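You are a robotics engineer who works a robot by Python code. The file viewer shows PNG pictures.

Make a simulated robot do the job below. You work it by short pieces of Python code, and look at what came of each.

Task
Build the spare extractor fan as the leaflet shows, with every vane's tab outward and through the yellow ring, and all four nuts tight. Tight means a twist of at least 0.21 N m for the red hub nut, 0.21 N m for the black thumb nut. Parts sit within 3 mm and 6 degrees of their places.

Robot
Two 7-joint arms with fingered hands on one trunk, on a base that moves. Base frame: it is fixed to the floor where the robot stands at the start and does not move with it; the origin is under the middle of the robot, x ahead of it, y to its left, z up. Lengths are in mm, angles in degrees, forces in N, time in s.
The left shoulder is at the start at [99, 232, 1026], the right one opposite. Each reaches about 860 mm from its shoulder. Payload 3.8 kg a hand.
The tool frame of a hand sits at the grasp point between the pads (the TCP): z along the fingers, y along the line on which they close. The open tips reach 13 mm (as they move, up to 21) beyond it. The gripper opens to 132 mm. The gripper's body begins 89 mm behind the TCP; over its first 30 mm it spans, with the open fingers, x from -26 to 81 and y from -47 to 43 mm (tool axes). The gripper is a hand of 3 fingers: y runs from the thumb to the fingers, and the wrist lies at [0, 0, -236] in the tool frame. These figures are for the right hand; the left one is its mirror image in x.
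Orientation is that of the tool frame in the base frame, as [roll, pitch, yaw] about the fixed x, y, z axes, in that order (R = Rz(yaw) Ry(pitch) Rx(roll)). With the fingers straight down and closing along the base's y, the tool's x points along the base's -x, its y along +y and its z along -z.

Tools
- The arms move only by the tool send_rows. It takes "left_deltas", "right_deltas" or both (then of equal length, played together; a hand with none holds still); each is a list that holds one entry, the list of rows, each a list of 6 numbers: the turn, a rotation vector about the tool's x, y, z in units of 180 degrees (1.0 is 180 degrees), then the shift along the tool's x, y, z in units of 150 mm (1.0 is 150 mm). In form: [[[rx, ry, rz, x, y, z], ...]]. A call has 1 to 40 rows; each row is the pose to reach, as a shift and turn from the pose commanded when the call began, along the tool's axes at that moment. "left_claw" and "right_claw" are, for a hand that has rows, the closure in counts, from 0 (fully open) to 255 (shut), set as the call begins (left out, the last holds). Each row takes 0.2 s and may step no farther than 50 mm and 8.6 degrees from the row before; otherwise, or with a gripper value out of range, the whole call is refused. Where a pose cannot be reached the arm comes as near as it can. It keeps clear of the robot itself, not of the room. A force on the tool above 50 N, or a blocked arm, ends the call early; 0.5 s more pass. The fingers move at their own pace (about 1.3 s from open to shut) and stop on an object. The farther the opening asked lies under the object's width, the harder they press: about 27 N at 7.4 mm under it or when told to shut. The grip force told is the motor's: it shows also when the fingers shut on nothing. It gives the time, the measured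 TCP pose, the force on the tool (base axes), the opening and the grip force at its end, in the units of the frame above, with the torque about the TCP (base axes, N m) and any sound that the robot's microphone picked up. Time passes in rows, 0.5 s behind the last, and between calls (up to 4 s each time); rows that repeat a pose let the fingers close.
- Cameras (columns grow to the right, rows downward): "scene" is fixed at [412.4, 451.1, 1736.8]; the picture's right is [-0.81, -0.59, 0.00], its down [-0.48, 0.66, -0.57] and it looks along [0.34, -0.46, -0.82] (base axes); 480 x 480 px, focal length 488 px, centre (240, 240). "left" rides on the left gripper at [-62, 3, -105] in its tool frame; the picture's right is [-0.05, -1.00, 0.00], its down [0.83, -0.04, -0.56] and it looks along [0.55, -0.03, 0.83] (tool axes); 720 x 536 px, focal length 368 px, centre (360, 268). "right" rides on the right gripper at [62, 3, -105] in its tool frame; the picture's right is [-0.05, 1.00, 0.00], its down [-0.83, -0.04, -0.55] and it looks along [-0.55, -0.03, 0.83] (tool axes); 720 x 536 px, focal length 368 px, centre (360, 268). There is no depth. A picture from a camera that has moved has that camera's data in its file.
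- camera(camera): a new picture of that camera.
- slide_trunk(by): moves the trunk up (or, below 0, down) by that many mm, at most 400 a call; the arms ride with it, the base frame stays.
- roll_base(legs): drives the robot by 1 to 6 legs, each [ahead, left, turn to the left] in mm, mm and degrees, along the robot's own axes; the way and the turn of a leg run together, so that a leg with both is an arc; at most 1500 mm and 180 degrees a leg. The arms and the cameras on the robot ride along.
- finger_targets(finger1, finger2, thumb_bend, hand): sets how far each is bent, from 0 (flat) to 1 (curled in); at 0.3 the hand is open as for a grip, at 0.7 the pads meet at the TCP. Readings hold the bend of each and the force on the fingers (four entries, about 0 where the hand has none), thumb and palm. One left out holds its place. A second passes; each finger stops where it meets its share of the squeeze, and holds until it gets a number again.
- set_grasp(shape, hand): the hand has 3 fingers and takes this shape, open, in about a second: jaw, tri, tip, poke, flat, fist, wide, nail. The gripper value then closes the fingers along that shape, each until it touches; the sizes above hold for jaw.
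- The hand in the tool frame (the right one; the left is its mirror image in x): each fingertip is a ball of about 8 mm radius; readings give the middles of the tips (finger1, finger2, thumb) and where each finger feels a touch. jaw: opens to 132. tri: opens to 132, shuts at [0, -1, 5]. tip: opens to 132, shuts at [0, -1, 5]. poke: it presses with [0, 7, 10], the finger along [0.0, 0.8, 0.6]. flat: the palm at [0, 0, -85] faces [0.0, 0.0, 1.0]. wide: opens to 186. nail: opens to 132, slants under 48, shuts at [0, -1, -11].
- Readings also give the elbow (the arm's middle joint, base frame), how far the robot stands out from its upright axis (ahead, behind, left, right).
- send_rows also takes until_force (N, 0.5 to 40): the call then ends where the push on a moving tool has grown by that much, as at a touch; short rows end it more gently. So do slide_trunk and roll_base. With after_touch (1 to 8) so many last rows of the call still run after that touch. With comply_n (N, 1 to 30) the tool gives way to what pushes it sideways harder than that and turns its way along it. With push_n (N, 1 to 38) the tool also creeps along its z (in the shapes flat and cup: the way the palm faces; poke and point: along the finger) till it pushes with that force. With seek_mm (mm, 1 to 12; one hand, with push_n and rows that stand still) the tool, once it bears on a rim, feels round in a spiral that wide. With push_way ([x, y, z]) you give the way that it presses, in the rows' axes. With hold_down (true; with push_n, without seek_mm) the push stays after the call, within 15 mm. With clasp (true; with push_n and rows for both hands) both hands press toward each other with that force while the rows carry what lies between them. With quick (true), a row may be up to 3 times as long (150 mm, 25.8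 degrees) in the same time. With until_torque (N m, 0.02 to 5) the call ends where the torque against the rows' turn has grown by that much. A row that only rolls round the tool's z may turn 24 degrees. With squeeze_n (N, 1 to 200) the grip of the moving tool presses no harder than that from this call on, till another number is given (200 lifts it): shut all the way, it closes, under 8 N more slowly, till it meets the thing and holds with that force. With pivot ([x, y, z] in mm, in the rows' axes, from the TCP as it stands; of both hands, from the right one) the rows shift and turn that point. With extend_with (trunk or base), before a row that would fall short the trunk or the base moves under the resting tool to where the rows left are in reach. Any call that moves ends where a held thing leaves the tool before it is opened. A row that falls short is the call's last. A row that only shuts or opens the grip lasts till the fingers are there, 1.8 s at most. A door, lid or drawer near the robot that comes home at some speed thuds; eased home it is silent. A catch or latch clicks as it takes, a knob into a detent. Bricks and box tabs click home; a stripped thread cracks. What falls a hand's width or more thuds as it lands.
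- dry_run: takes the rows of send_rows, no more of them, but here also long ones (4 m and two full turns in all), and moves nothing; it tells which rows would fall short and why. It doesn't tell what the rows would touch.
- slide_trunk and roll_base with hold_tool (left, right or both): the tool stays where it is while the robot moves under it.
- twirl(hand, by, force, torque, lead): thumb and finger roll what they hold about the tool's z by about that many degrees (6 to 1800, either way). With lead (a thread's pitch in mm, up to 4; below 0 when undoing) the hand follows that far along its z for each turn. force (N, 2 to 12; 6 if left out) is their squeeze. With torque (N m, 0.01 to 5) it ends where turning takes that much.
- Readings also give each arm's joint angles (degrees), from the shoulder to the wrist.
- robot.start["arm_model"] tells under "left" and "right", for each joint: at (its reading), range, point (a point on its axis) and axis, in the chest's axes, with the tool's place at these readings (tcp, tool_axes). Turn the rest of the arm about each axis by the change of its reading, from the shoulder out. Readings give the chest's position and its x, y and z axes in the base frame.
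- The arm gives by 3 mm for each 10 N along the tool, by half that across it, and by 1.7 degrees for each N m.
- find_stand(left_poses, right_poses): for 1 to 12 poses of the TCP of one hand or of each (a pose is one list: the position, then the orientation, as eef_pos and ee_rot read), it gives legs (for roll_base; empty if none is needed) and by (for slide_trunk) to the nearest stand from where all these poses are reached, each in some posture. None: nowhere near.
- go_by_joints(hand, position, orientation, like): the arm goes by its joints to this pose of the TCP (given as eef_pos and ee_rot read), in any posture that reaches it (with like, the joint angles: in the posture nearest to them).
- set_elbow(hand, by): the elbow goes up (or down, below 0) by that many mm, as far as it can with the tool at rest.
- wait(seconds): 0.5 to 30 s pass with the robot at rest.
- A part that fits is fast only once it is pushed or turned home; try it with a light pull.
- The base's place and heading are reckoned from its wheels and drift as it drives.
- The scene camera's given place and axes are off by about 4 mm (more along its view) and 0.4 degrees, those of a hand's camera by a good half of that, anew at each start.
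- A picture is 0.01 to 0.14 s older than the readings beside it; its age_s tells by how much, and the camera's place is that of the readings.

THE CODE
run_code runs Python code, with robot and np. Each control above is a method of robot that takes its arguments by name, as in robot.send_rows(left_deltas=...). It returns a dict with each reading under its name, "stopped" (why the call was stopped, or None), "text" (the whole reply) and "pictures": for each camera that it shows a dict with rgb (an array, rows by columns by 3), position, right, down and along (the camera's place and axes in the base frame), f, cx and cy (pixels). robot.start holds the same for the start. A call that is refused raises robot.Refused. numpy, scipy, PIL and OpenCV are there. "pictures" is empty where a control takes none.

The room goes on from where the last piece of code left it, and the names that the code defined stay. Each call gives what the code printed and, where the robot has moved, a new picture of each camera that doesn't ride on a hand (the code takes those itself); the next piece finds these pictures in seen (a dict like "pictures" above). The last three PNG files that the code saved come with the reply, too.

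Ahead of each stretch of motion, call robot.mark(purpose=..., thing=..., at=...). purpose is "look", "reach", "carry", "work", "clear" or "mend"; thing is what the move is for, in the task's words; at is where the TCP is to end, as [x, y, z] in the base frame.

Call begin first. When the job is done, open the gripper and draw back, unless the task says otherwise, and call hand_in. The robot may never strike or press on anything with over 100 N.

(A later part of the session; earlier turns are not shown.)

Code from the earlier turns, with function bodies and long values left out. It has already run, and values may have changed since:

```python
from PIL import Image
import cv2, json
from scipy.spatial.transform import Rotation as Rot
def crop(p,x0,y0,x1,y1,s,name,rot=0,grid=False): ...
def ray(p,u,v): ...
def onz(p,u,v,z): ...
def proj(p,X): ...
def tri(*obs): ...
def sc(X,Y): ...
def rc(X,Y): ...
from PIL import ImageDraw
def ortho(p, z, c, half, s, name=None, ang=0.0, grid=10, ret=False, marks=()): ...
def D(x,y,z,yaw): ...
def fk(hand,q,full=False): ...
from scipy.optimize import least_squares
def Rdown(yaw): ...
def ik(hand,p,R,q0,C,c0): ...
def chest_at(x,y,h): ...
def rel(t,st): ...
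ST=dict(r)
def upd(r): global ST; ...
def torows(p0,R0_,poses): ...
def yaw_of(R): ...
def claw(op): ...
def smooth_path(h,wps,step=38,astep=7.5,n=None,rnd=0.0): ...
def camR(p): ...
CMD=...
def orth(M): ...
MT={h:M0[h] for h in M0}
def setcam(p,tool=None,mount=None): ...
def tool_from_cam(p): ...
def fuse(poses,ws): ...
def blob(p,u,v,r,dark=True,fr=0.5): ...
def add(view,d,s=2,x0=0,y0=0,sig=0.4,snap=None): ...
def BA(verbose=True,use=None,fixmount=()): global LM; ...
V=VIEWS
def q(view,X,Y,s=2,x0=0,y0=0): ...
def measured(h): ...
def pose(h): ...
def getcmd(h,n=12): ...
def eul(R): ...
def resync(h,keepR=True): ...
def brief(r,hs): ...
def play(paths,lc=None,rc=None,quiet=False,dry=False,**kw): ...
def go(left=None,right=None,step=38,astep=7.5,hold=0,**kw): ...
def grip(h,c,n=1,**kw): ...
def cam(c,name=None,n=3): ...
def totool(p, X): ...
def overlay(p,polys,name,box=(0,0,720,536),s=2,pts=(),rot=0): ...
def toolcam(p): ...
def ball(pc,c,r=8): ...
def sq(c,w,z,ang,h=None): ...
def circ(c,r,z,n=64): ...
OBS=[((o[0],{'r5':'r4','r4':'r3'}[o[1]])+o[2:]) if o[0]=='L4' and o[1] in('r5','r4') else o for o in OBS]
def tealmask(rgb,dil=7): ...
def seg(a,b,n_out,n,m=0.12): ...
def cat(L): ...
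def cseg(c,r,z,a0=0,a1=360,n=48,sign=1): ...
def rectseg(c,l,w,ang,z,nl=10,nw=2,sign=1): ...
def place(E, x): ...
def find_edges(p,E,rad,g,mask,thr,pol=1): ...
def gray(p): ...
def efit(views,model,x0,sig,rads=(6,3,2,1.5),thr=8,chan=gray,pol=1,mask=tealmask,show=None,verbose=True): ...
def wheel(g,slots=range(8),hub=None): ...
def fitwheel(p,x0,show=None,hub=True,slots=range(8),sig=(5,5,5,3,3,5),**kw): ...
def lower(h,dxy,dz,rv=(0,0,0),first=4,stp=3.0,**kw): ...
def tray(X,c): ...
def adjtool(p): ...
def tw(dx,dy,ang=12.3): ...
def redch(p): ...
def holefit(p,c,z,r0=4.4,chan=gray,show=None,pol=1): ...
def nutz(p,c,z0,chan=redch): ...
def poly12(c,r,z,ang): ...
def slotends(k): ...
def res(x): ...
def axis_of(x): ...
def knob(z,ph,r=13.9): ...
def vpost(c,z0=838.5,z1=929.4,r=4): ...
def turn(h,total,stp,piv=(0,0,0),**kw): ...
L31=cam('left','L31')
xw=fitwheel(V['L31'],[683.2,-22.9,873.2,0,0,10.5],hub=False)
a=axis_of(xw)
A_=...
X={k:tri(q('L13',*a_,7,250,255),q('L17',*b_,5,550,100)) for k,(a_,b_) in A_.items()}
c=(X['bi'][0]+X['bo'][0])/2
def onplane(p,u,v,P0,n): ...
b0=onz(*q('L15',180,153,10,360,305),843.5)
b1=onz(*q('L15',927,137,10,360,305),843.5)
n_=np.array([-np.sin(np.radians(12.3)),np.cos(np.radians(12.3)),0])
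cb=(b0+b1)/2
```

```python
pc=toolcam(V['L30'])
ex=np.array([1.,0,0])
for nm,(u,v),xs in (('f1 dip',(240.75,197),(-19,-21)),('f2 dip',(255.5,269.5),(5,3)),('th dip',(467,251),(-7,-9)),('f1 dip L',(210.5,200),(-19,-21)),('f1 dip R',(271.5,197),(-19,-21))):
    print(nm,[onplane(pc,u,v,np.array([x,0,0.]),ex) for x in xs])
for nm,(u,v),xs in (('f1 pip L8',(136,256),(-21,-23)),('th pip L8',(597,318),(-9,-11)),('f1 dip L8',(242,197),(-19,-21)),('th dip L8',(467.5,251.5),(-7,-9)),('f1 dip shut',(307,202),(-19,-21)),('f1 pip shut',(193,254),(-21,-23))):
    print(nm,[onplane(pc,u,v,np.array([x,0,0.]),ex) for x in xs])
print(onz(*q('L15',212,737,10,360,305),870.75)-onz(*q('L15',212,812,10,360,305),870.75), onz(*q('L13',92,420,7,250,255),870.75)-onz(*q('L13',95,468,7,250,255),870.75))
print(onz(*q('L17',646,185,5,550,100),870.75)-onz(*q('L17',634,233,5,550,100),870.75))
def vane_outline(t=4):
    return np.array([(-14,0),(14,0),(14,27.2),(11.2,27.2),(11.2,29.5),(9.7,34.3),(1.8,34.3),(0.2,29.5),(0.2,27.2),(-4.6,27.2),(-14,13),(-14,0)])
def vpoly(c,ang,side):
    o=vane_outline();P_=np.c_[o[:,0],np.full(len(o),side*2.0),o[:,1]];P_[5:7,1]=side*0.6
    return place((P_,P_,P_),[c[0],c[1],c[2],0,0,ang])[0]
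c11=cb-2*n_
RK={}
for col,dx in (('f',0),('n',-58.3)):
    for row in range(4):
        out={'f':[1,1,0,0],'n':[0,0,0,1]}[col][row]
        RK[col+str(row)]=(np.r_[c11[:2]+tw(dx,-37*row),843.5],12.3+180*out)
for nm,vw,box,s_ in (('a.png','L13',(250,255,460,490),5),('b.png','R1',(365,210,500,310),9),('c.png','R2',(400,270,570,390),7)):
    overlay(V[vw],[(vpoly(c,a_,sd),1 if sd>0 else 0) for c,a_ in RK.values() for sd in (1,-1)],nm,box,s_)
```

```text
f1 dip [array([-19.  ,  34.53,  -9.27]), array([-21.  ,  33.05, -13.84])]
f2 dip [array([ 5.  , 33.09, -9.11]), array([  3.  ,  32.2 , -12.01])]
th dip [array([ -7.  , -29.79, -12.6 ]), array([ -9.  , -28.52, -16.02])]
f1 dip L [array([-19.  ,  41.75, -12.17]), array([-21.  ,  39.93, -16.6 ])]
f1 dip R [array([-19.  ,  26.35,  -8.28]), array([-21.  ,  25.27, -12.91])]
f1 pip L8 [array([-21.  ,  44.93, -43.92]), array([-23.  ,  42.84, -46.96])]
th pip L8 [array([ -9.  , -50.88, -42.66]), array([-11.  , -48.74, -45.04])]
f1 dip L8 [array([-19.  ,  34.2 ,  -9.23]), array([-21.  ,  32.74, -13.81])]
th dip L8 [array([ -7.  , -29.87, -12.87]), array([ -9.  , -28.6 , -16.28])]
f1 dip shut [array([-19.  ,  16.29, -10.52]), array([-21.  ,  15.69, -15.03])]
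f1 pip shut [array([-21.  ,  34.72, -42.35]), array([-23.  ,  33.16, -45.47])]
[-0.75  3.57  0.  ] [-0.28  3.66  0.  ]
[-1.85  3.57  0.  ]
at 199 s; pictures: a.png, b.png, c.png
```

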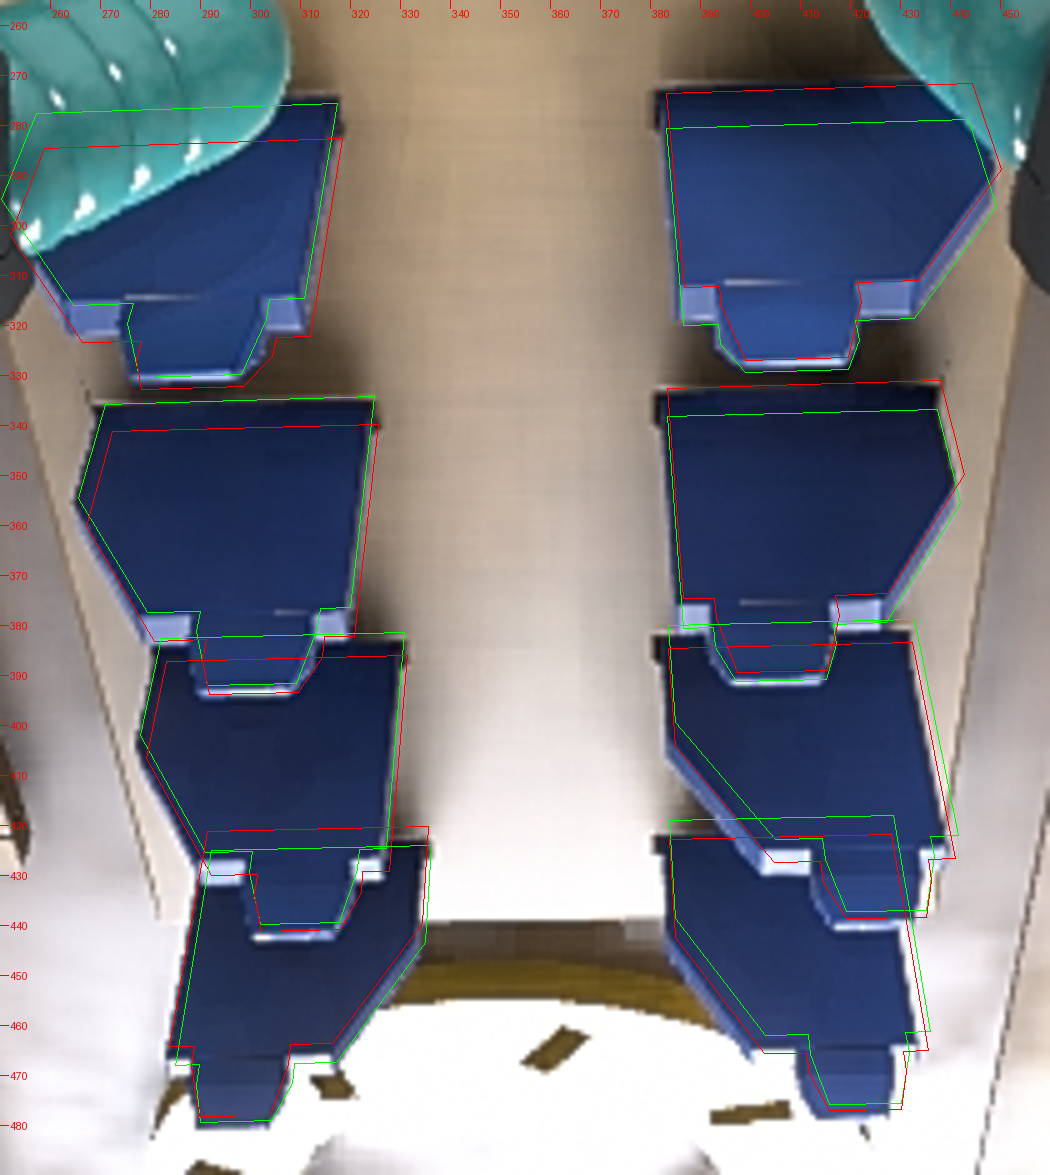

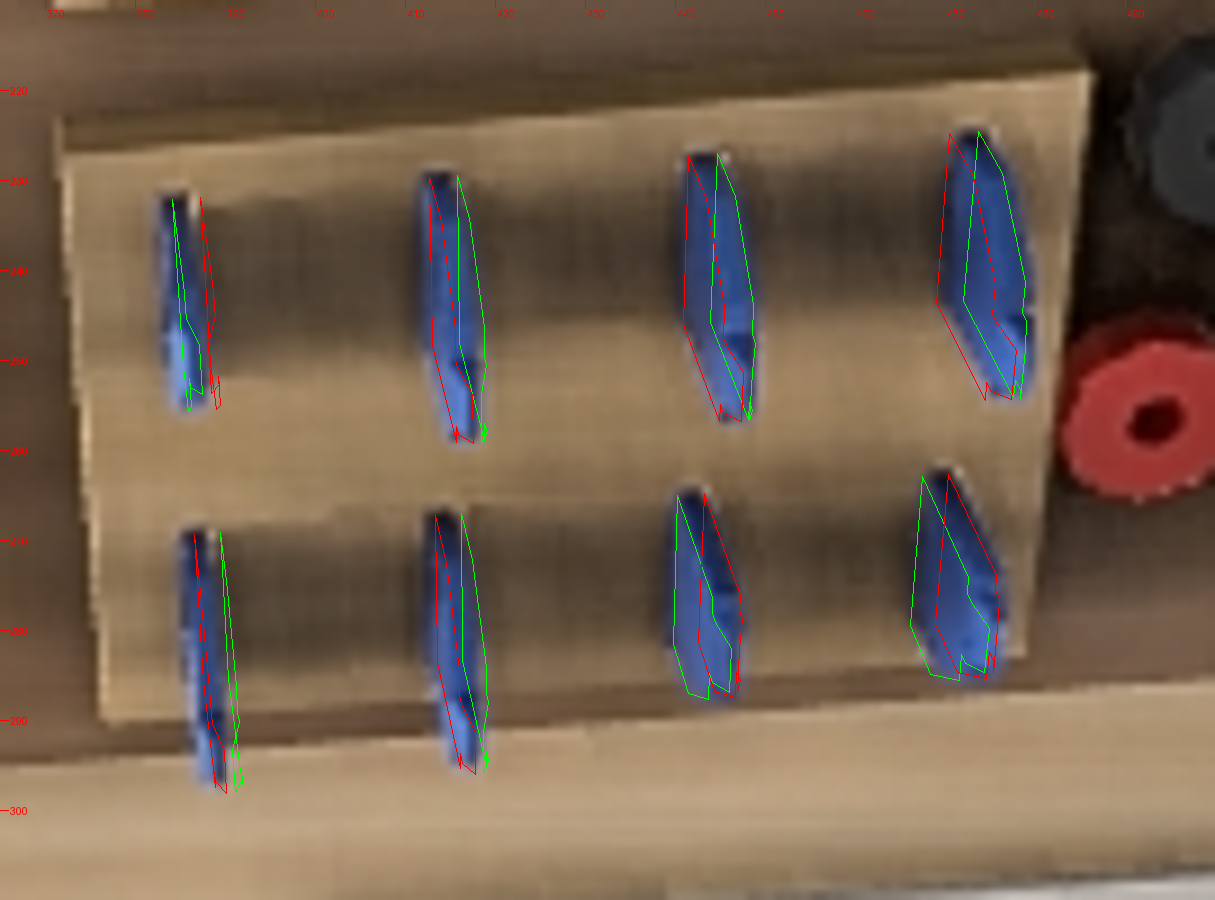

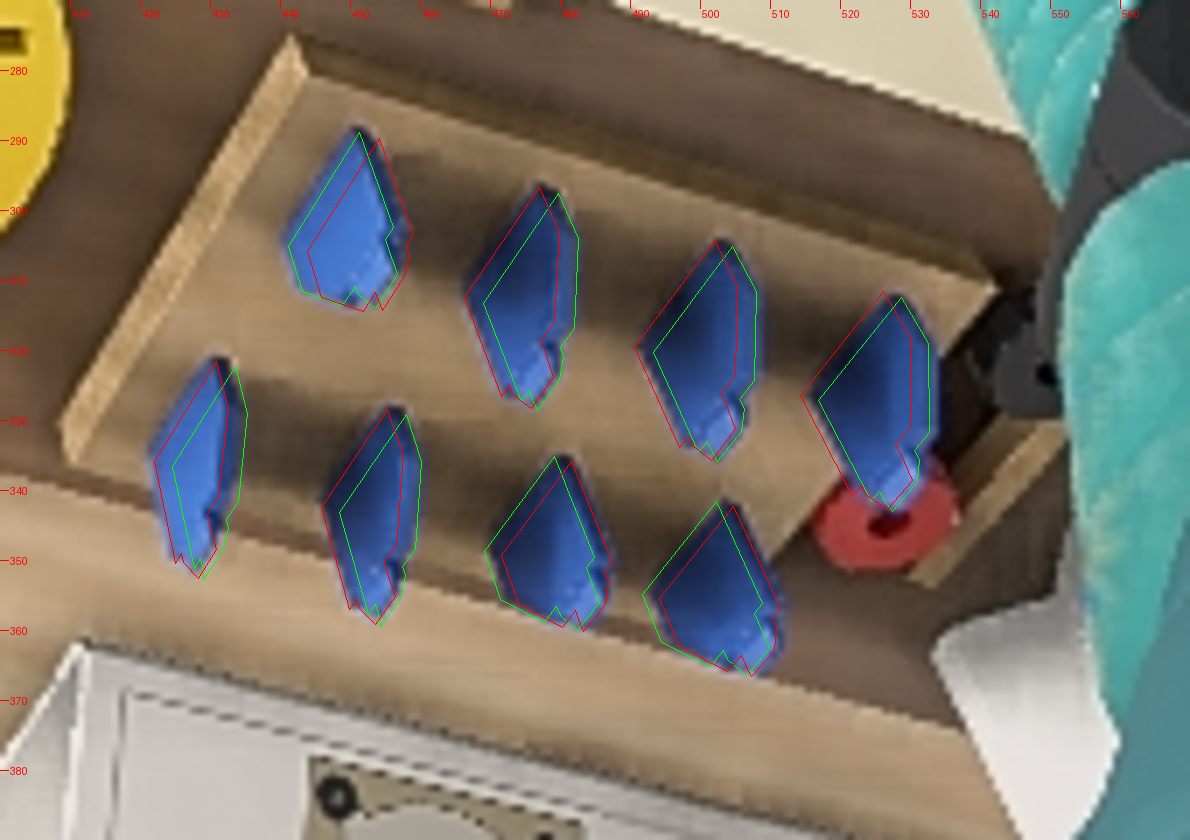

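```python
for col,dx in (('f',0),('n',-58.2)):
    for row in range(4):
        out={'f':[1,1,0,0],'n':[0,0,0,1]}[col][row]
        RK[col+str(row)]=(np.r_[c11[:2]+[-0.3,0.2]+tw(dx,-37.8*row,11.9),843.5],11.9+180*out)
robot.mark(purpose="clear",thing="red hub nut",at=[690,250,990])
r=grip('left',claw(46))
c,yw=RK['f0'];p=CMD['left'][0]
A=dict(left=[(p+[0,0,58],90),((685,120,985),185),((690,250,990),282)],right=[((712,-285,1100),213),((790,-130,1030),200),((c[0]-3,c[1]-5,950),yw),((c[0],c[1],915),yw)])
go(**A,dry=True)
robot.mark(purpose="reach",thing="vane",at=[float(c[0]),float(c[1]),864])
r=go(**A,rc=claw(14))
print(r['right_fingertips'],r['right_joint angles'],r['left_joint angles'])
R4=cam('right','R4');crop(R4,0,0,720,536,2,'a.png')
L32=cam('left','L32');crop(L32,0,0,720,536,2,'b.png')
```

```text
left pos [682.2, -21.7, 900.6] rot [179.9, -0.1, 89.7] err [-0.2 -0.5  0. ] F [-1.1, -0.1, 0.0] T [-0.03, -0.02, 0.0] open 46.3 grip 0.0
   ['clock: 200.6'] | stopped: None
   tips [[-12.4, 31.5, 4.9], [12.1, 31.1, 5.1], [0.2, -31.1, 3.8]] ff [0.0, 0.0, 0.0, 0.0, 0.0, 0.1] {}
29 left hand would fall short: row 27, 28, 29 (row 27: joint 7 at its end (1 is at the shoulder); short by 3.0 mm and 132.0 degrees; another posture of the arm reaches the last pose; with extend_with the robot looks for a place from which the rows are in reach)
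left fingertips at the last pose, as now bent (base frame): [[658.0, 256.0, 984.0], [663.0, 232.0, 984.0], [722.0, 257.0, 985.0]]
right fingertips at the last pose, as now bent (base frame): [[843.0, 119.0, 911.0], [866.0, 124.0, 911.0], [885.0, -24.0, 912.0]]
left pos [691.2, 249.3, 989.1] rot [-179.9, -0.3, -78.0] err [ 1.2 -0.7 -0.9] F [0.6, -0.3, 0.7] T [0.01, 0.04, -0.02] open 46.6 grip 0.0
right pos [869.1, 49.7, 916.1] rot [179.9, -0.3, -168.0] err [-1.2  0.8  1.1] F [0.2, 0.5, -0.1] T [0.01, -0.01, 0.01] open 14.5 grip 0.1
   ['clock: 206.8'] | stopped: None
[[11.9, 15.0, 4.6], [-12.1, 14.7, 5.0], [0.6, -16.5, 4.0]] [112.6, 22.3, -95.5, 52.9, 110.0, -78.1, -41.3] [95.5, 77.1, -68.3, 113.9, -79.7, 89.9, 61.1]
cam R4 tool [869.01  50.8  915.68] camerr [-1.3  2.7  0.4]
cam L32 tool [690.73 250.29 989.57] camerr [ 1.1  1.3 -0.5]
at 207 s; pictures: scene, a.png, b.png
```

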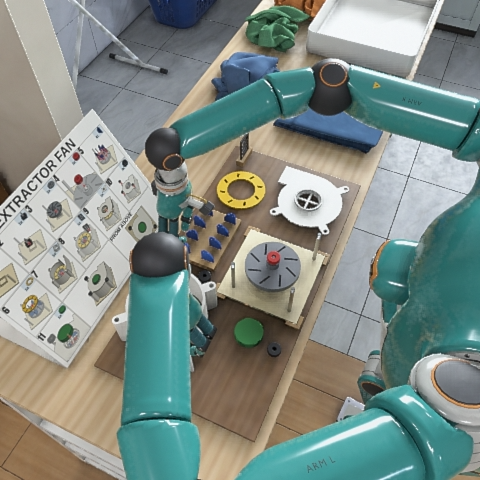

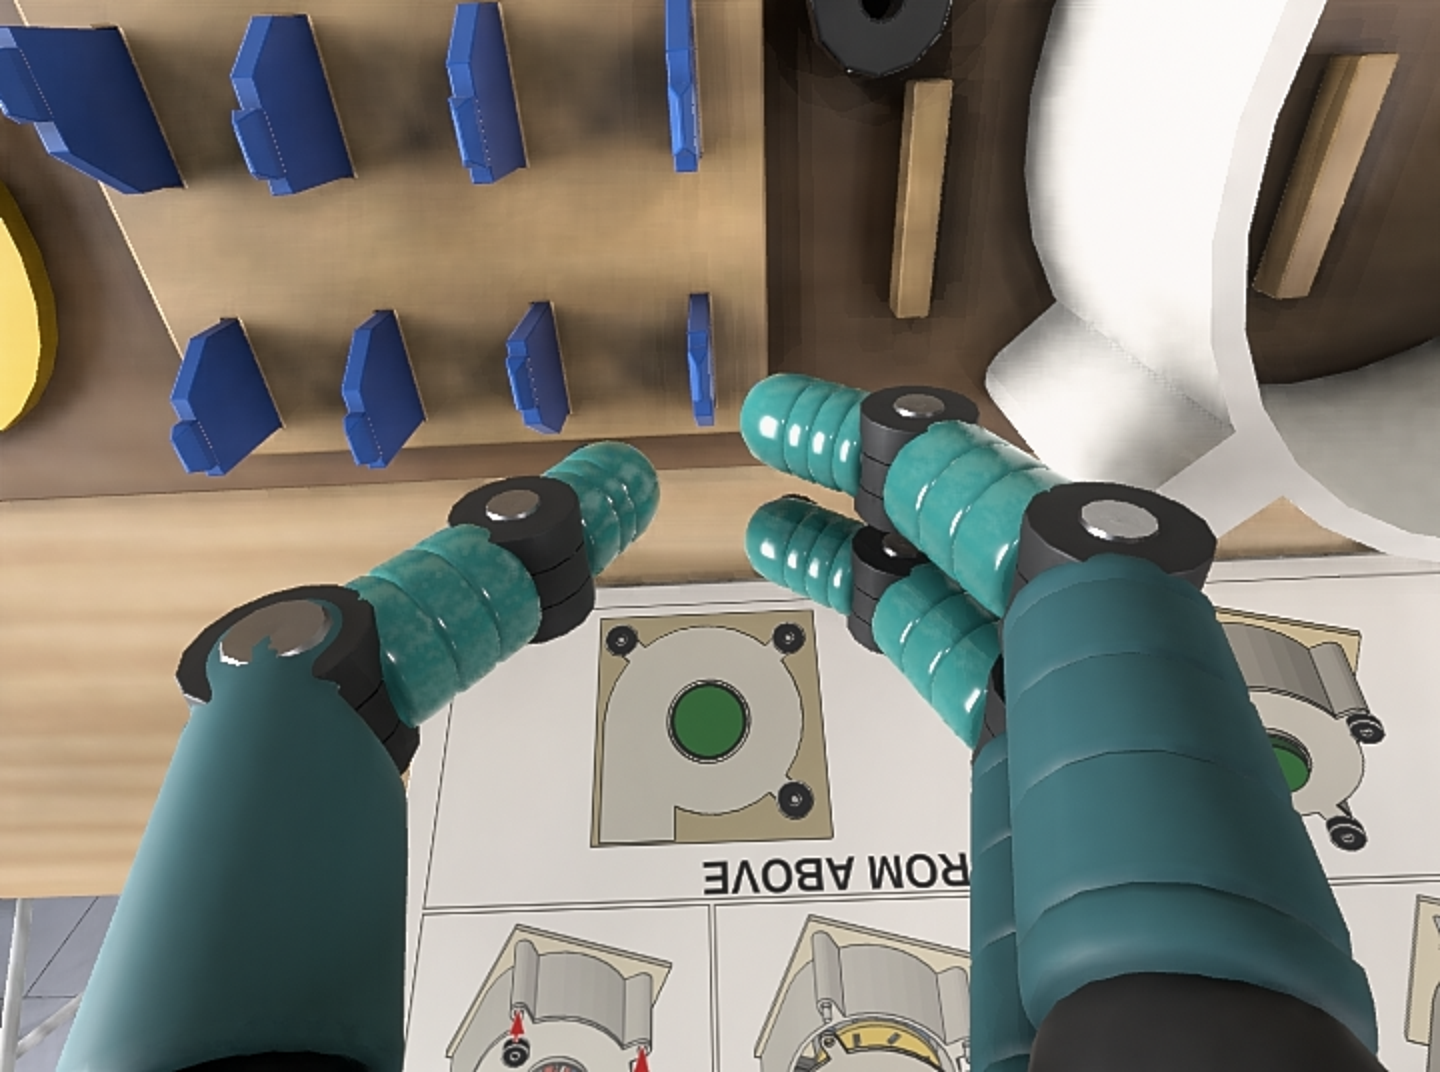

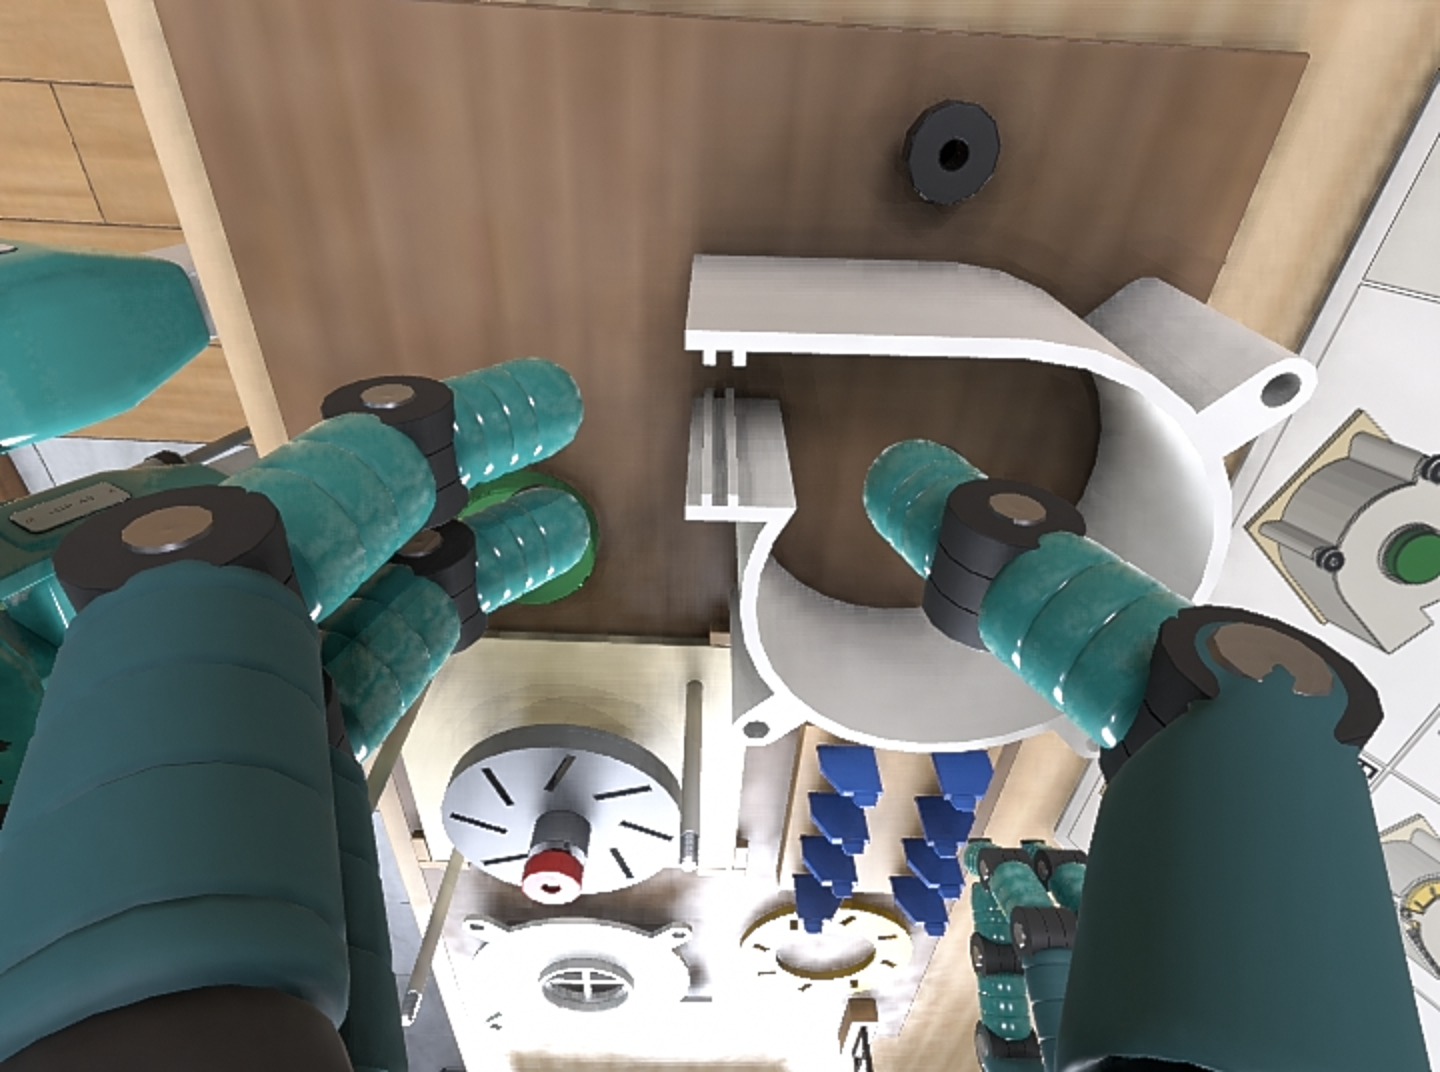

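```python
from scipy.spatial import ConvexHull
TH=1.9
def vane_parts(foot=0.0):
    body=[(u,s*TH,h) for u,h in [(-14,-foot),(14,-foot),(14,27.2),(-4.6,27.2),(-14,13)] for s in(1,-1)]
    tab=[(u,s*1.7,27.2) for u in(0.3,11.3) for s in(1,-1)]+[(u,s*1.7,30) for u in(0.3,11.3) for s in(1,-1)]+[(u,s*0.45,34.3) for u in(1.8,9.8) for s in(1,-1)]
    return [np.array(body,float),np.array(tab,float)]
def pl(Pn,x): return place((Pn,Pn,Pn),x)[0]
def silhouette(p,parts,x,dens=2.5,hmin=None):
    H=[];L=[]
    for Pn in parts:
        uv=proj(p,pl(Pn,x));h=ConvexHull(uv);H.append((h,uv))
    for i,(Pn,(h,uv)) in enumerate(zip(parts,H)):
        vs=h.vertices;cen=Pn.mean(0)
        for a,b in zip(vs,np.roll(vs,-1)):
            ln=np.linalg.norm(uv[a]-uv[b])
            if ln<2.5: continue
            n=max(int(ln/dens),1);t=((np.arange(n)+.5)/n*0.85+0.075)[:,None];Q=Pn[a]+(Pn[b]-Pn[a])*t
            w=proj(p,pl(Q,x));keep=np.ones(n,bool)
            for j,(h2,_) in enumerate(H):
                if j!=i: keep&=(w@h2.equations[:,:2].T+h2.equations[:,2]).max(1)>0.7
            if hmin is not None: keep&=Q[:,2]>hmin
            T=(Pn[b]-Pn[a])/np.linalg.norm(Pn[b]-Pn[a])
            if keep.any(): L.append((Q[keep],np.tile(T,(keep.sum(),1)),Q[keep]-cen))
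    return cat(L)
def bluech(p):
    f=cv2.GaussianBlur(p['rgb'].astype(np.float32),(0,0),0.5);return 200*(f[...,2]-f[...,0])/(f[...,2]+f[...,0]+25)
def fitvane(views,x0,sig,parts=None,rads=(6,4,2.5,1.5,1.5),show=None,verbose=True,hmin=None):
    if isinstance(views,dict): views=[views]
    parts=parts or vane_parts();x=np.array(x0,float);x0=x.copy();sig=np.array(sig,float)
    G=[bluech(p) for p in views];Mk=[tealmask(p['rgb'],5) for p in views]
    Ry=Rot.from_euler('z',x0[5],degrees=True).as_matrix()
    for rad in rads:
        E=[silhouette(p,parts,x,hmin=hmin) for p in views]
        F=[find_edges(p,place(E[i],x),rad,G[i],Mk[i],14,-1) for i,p in enumerate(views)]
        def res(x):
            d=x-x0;dl=np.r_[Ry.T@d[:3],(Ry.T@[d[3],d[4],0])[:2],d[5]]
            return np.concatenate([(((proj(p,pl(E[i][0],x))-F[i][0])*F[i][1]).sum(1))[F[i][2]]/0.6 for i,p in enumerate(views)]+[dl/sig])
        n=sum(f[2].sum() for f in F)
        def loss(z):
            c=max(rad/2,1)**2;w=np.arange(len(z))<n
            return np.where(w,np.array([c*np.log1p(z/c),1/(1+z/c),-1/c/(1+z/c)**2]),np.array([z,np.ones_like(z),0*z]))
        s=least_squares(res,x,loss=loss);x=s.x
    e=s.fun[:-6]*0.6
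    if verbose: print('vane',x,'local tilt(u,v)',(Ry.T@[x[3],x[4],0])[:2],'n',len(e),'/',sum(len(f[2]) for f in F),'mad',np.median(abs(e)).round(2))
    if show:
        ims=[]
        for i,p in enumerate(views):
            uv=proj(p,pl(E[i][0],x));lo=np.maximum(uv.min(0)-18,0).astype(int);hi=np.minimum(uv.max(0)+18,p['rgb'].shape[1::-1]).astype(int);sc_=900/max(hi-lo)
            im=Image.fromarray(p['rgb'][lo[1]:hi[1],lo[0]:hi[0]]).resize(tuple(((hi-lo)*sc_).astype(int)),Image.BICUBIC);d=ImageDraw.Draw(im)
            for a,ok in zip((uv-lo)*sc_,F[i][2]): d.ellipse([a[0]-1.5,a[1]-1.5,a[0]+1.5,a[1]+1.5],fill=(255,0,0) if ok else (255,255,0))
            ims.append(im)
        W=Image.new('RGB',(sum(i.width for i in ims),900));o=0
        for im in ims: W.paste(im,(o,0));o+=im.width
        W.save(show)
    return x
add('R4',dict(st0=(952,81),st1=(926,318),st2=(896,318),st3=(916,81),rk1=(766,431),rk2=(228,455)),sig=0.8)
add('L32',dict(n3=(954,154),h3=(1281,390),h1=(757,730)),sig=0.5,snap=13);add('L32',dict(tc=(1310,54),covB=(479,927),covC=(679,936),cross=(587,982)),sig=0.8)
OBS=[o for o in OBS if not (o[0] in('R1','R2') and o[1][:2] in('rk','st'))]
BA(False);print(MT['right'][0],MT['left'][0],adjtool(V['R4'])[0])
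for k,(c,yw) in RK.items():
    print(k,end=' ');x=fitvane(V['R4'],[*c,0,0,yw],[3,3,0.3,2,0.5,1],show='a.png' if k=='f0' else 'b.png' if k=='f3' else None)
    print('    in tool',totool(V['R4'],x[:3]),'vs map',x[:2]-c[:2])
```

```text
[  61.2     5.79 -105.68] [ -60.46    3.97 -103.35] [868.9   51.11 915.96]
f0 vane [870.15  50.39 843.54   0.03  -0.04 191.78] local tilt(u,v) [-0.02  0.05] n 43 / 43 mad 0.33
    in tool [-1.37 -1.14 72.42] vs map [-0.13  1.46]
f1 vane [878.12  13.68 843.49   1.46   0.46 191.94] local tilt(u,v) [-1.52 -0.15] n 56 / 56 mad 0.09
    in tool [ -1.54 -38.7   72.37] vs map [0.05 1.74]
f2 vane [886.06 -23.62 843.47   0.62   0.2   12.46] local tilt(u,v) [0.65 0.07] n 71 / 71 mad 0.27
    in tool [ -1.56 -76.83  72.3 ] vs map [0.19 1.43]
f3 vane [894.1  -60.92 843.28  -0.48  -0.33  12.05] local tilt(u,v) [-0.54 -0.23] n 78 / 78 mad 0.2
    in tool [  -1.68 -114.99   72.41] vs map [0.43 1.12]
n0 vane [813.44  38.76 843.5    1.52   0.4   12.91] local tilt(u,v) [1.57 0.08] n 54 / 62 mad 0.1
    in tool [56.53 -0.73 72.7 ] vs map [0.1  1.84]
n1 vane [821.44   1.51 843.56   1.48   0.38  12.26] local tilt(u,v) [1.53 0.07] n 75 / 82 mad 0.12
    in tool [ 56.43 -38.83  72.54] vs map [0.31 1.57]
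n2 vane [829.45 -35.81 843.29   1.08   0.25  12.02] local tilt(u,v) [1.1  0.02] n 93 / 93 mad 0.14
    in tool [ 56.35 -77.    72.72] vs map [0.52 1.24]
n3 vane [837.4  -73.2  843.06   1.14   0.98 192.06] local tilt(u,v) [-1.31 -0.72] n 93 / 116 mad 0.21
    in tool [  56.33 -115.23   72.86] vs map [0.68 0.83]
at 207 s; pictures: a.png, b.png
```

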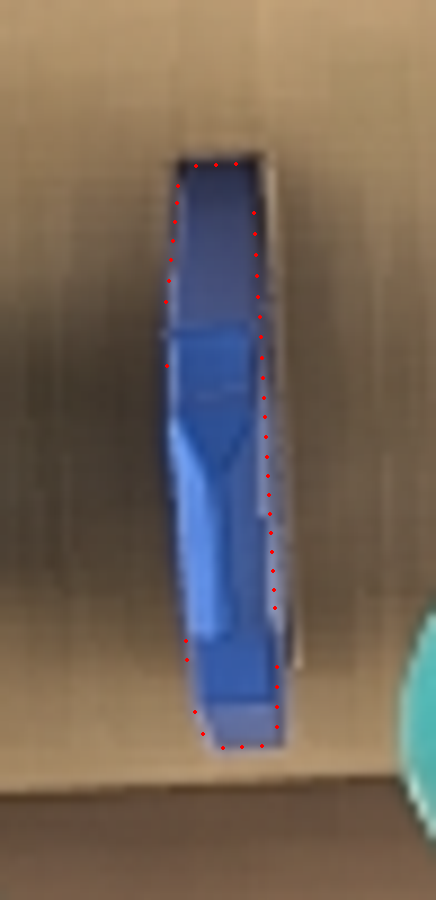

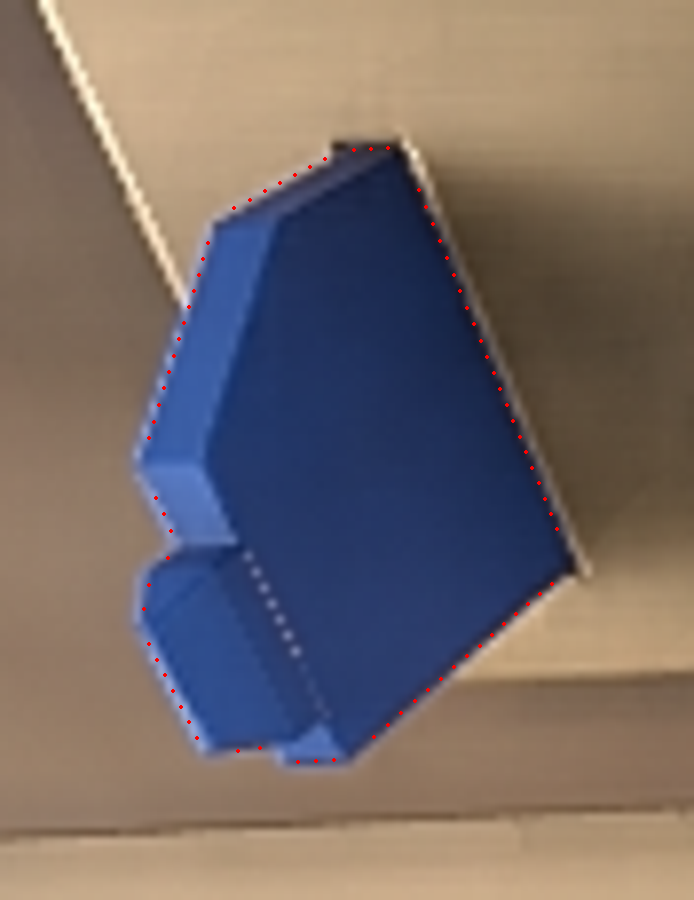

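```python
def tipedges(p,tips):
    """tool y of the inner extreme of each fingertip, from the picture"""
    pc=toolcam(p);f=cv2.GaussianBlur(p['rgb'].astype(np.float32),(0,0),0.5);g=np.minimum(f[...,1]-f[...,0],f[...,1]-f[...,2]+25)
    out=[]
    for i,c in enumerate(np.array(tips,float)):
        sg=-1 if i<2 else 1;c=c.copy();c[0]=np.sign(c[0])*12 if i<2 else 0
        b=ball(pc,c);d=(b-c)/8;m=d[:,1]*sg>0.88;E=(b[m],np.cross(d[m],c-pc['position'])/110,d[m])
        y=0
        for rad in (8,3):
            e,n,ok=find_edges(pc,(E[0]+[0,y,0],E[1],E[2]),rad,g,None,5,-1)
            if ok.sum()==0: break
            y=least_squares(lambda y:((proj(pc,E[0]+[0,y[0],0])-e)*n).sum(1)[ok],[y],loss='soft_l1').x[0]
        out.append(c[1]+y)
    return np.array(out)
print(ST['right_fingertips'],tipedges(V['R4'],ST['right_fingertips']))
for k in('R1','R2'): print(k,[[11.8, 73.4, 4.7], [-11.9, 74.4, 4.6], [0.5, -75.7, 4.1]],tipedges(V[k],[[11.8, 73.4, 4.7], [-11.9, 74.4, 4.6], [0.5, -75.7, 4.1]]))
print(ST['left_fingertips'],tipedges(V['L32'],ST['left_fingertips']))
pc=toolcam(V['R4']);overlay(pc,[ball(pc,c) for c in ST['right_fingertips']],'a.png',(240,160,480,320),5)
```

```text
[[11.9, 15.0, 4.6], [-12.1, 14.7, 5.0], [0.6, -16.5, 4.0]] [ 14.91  15.1  -15.34]
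R1 [[11.8, 73.4, 4.7], [-11.9, 74.4, 4.6], [0.5, -75.7, 4.1]] [ 73.4   74.34 -75.7 ]
R2 [[11.8, 73.4, 4.7], [-11.9, 74.4, 4.6], [0.5, -75.7, 4.1]] [ 73.4   74.49 -75.7 ]
[[-12.4, 31.5, 4.9], [12.1, 31.1, 5.1], [0.2, -31.1, 3.8]] [ 31.28  29.87 -31.47]
at 207 s; pictures: a.png
```

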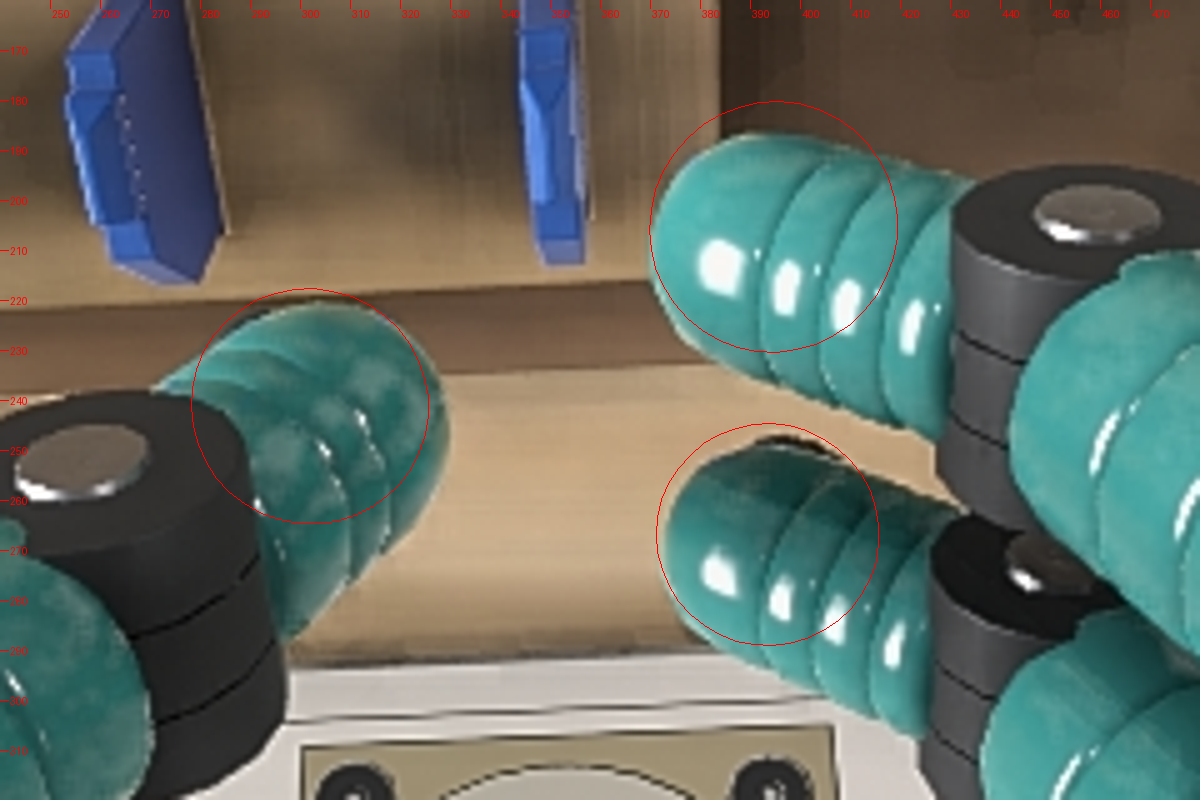

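```python
VW={k:fitvane(V['R4'],[*c,0,0,yw],[3,3,0.3,2,0.5,1],verbose=False) for k,(c,yw) in RK.items()}
r=go(right=[((870.1,49.7,864),191.9)],step=16,rc=claw(11),squeeze_n=10)
print(r['right_fingertips'],r['right_finger forces'])
R5=cam('right','R5');crop(R5,200,100,520,340,4,'a.png')
xv=fitvane(V['R5'],VW['f0'],[3,3,0.5,2,0.5,1],show='b.png');print(totool(V['R5'],xv[:3]),tipedges(V['R5'],ST['right_fingertips']))
```

```text
right pos [869.5, 49.0, 864.4] rot [179.8, -0.3, -168.0] err [-0.6 -0.7  0.4] F [1.0, -0.1, -0.5] T [0.02, 0.04, 0.03] open 11.6 grip 0.1
   ['clock: 208.2'] | stopped: None
[[12.7, 13.6, 5.2], [-12.0, 13.1, 5.2], [-0.1, -15.5, 3.5]] [0.1, 0.0, 0.0, 0.0, 0.0, 0.0]
cam R5 tool [869.91  49.76 864.08] camerr [-0.1  0.7 -0.1]
vane [870.77  50.05 844.21   2.25   1.04 192.48] local tilt(u,v) [-2.42 -0.56] n 56 / 59 mad 0.4
[-0.95  0.06 19.86] [ 13.39  13.37 -14.63]
at 208 s; pictures: scene, a.png, b.png
```

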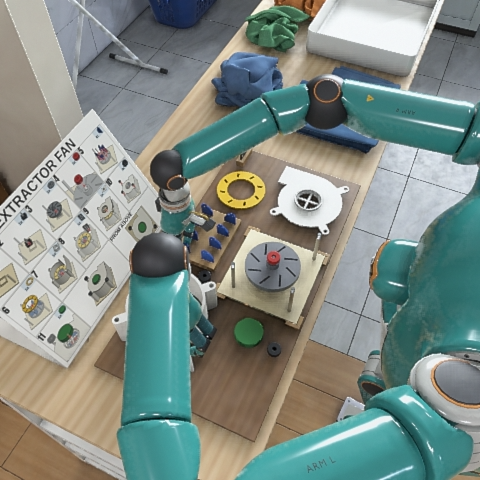

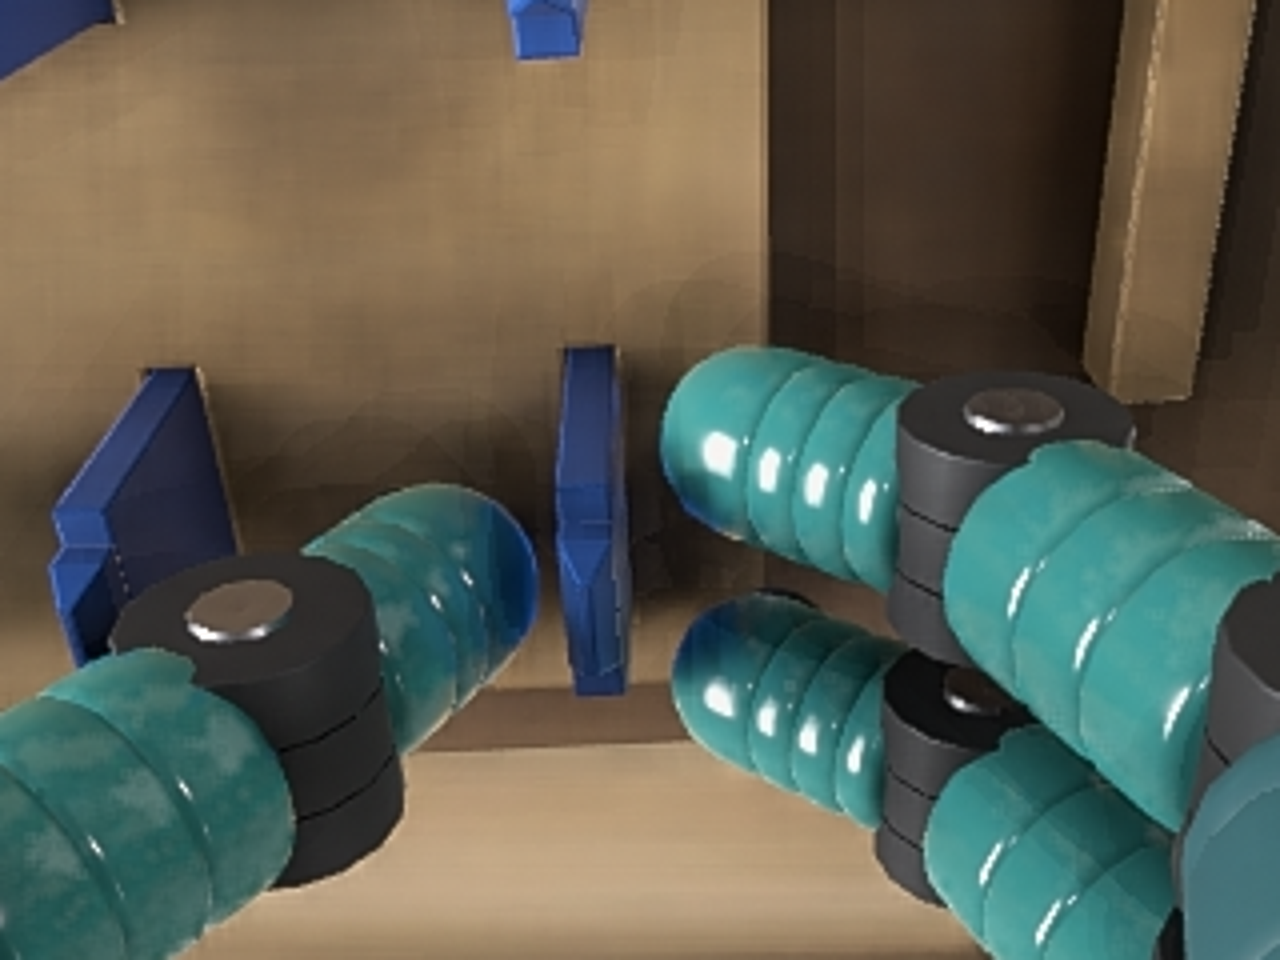

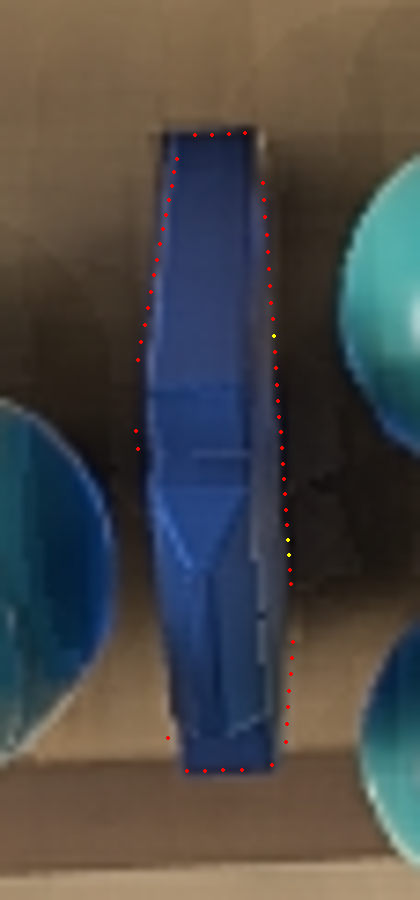

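```python
TH=1.75
WP=np.array([683.4,-22.3,873.4,0,0,10.2])
def slot(dirn,W=None):
    W=WP if W is None else W
    k=round((dirn+25-W[5])/45);a=np.radians(45*k);c=pl(np.array([[41*np.cos(a),41*np.sin(a),0]]),W)[0]
    return c,W[5]+45*k-25
r=grip('right',255,squeeze_n=10)
R6=cam('right',n=1);R6=cam('right','R6');crop(R6,260,140,440,320,5,'a.png')
sc_,sy=slot(255)
robot.mark(purpose="carry",thing="vane",at=[float(sc_[0]),float(sc_[1]),893])
p=CMD['right'][0];u=np.array([np.cos(np.radians(sy)),np.sin(np.radians(sy)),0]);h=sc_+0.9*u
r=play({'right':[(p+[0,0,z],CMD['right'][1]) for z in (1.5,4,8,14,22)]})
if abs(r['right_wrist_force'][2])<3:
    r=go(right=[(p+[0,0,58],191.9),((820,10,942),205),((h[0]+15,h[1]+8,942),sy),((h[0],h[1],930),sy),((h[0],h[1],914),sy)])
    print(r['right_fingertips'],r['right_finger forces'])
    R7=cam('right','R7');crop(R7,0,0,720,536,2,'b.png')
    L33=cam('left','L33');crop(L33,200,340,380,520,6,'c.png',rot=180)
```

```text
right pos [869.3, 49.3, 864.9] rot [179.8, -0.3, -168.0] err [-0.8 -0.4  0.9] F [-0.1, 0.1, 0.4] T [-0.01, 0.02, 0.0] open 1.5 grip 9.9
   ['clock: 209.4'] | stopped: None
   tips [[12.0, 6.2, 4.9], [-11.8, 7.9, 3.7], [0.1, -9.4, 3.3]] ff [4.3, 4.2, 0.0, 0.1, 8.2, 0.0] {'right_touch': [[12.0, 0.9, 5.2], [-12.0, 1.1, 4.3], [0.9, -2.8, 4.0]]}
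cam None tool [869.83  49.92 864.4 ] camerr [-0.2  0.9  0.4]
cam R6 tool [869.83  49.92 864.4 ] camerr [-0.2  0.9  0.4]
right pos [868.9, 50.9, 886.7] rot [179.9, -0.2, -168.0] err [-1.2  1.2  0.7] F [-0.3, -0.1, -0.7] T [0.02, 0.04, 0.0] open 0.5 grip 9.9
   ['clock: 210.8'] | stopped: None
right pos [689.3, -62.4, 915.0] rot [179.6, -0.2, -104.8] err [-1.1  1.1  1. ] F [0.4, -0.1, 0.5] T [-0.01, -0.03, 0.02] open 0.5 grip 10.1
   ['clock: 213.5'] | stopped: None
[[12.0, 6.2, 4.9], [-11.8, 7.9, 3.7], [-0.6, -9.0, 4.0]] [4.3, 4.3, 0.1, 0.1, 8.6, 0.0]
cam R7 tool [689.86 -63.13 913.92] camerr [-0.7  0.3 -0.9]
cam L33 tool [691.14 250.69 988.83] camerr [ 1.5  0.5 -2.2]
at 213 s; pictures: scene, a.png, b.png, c.png
```

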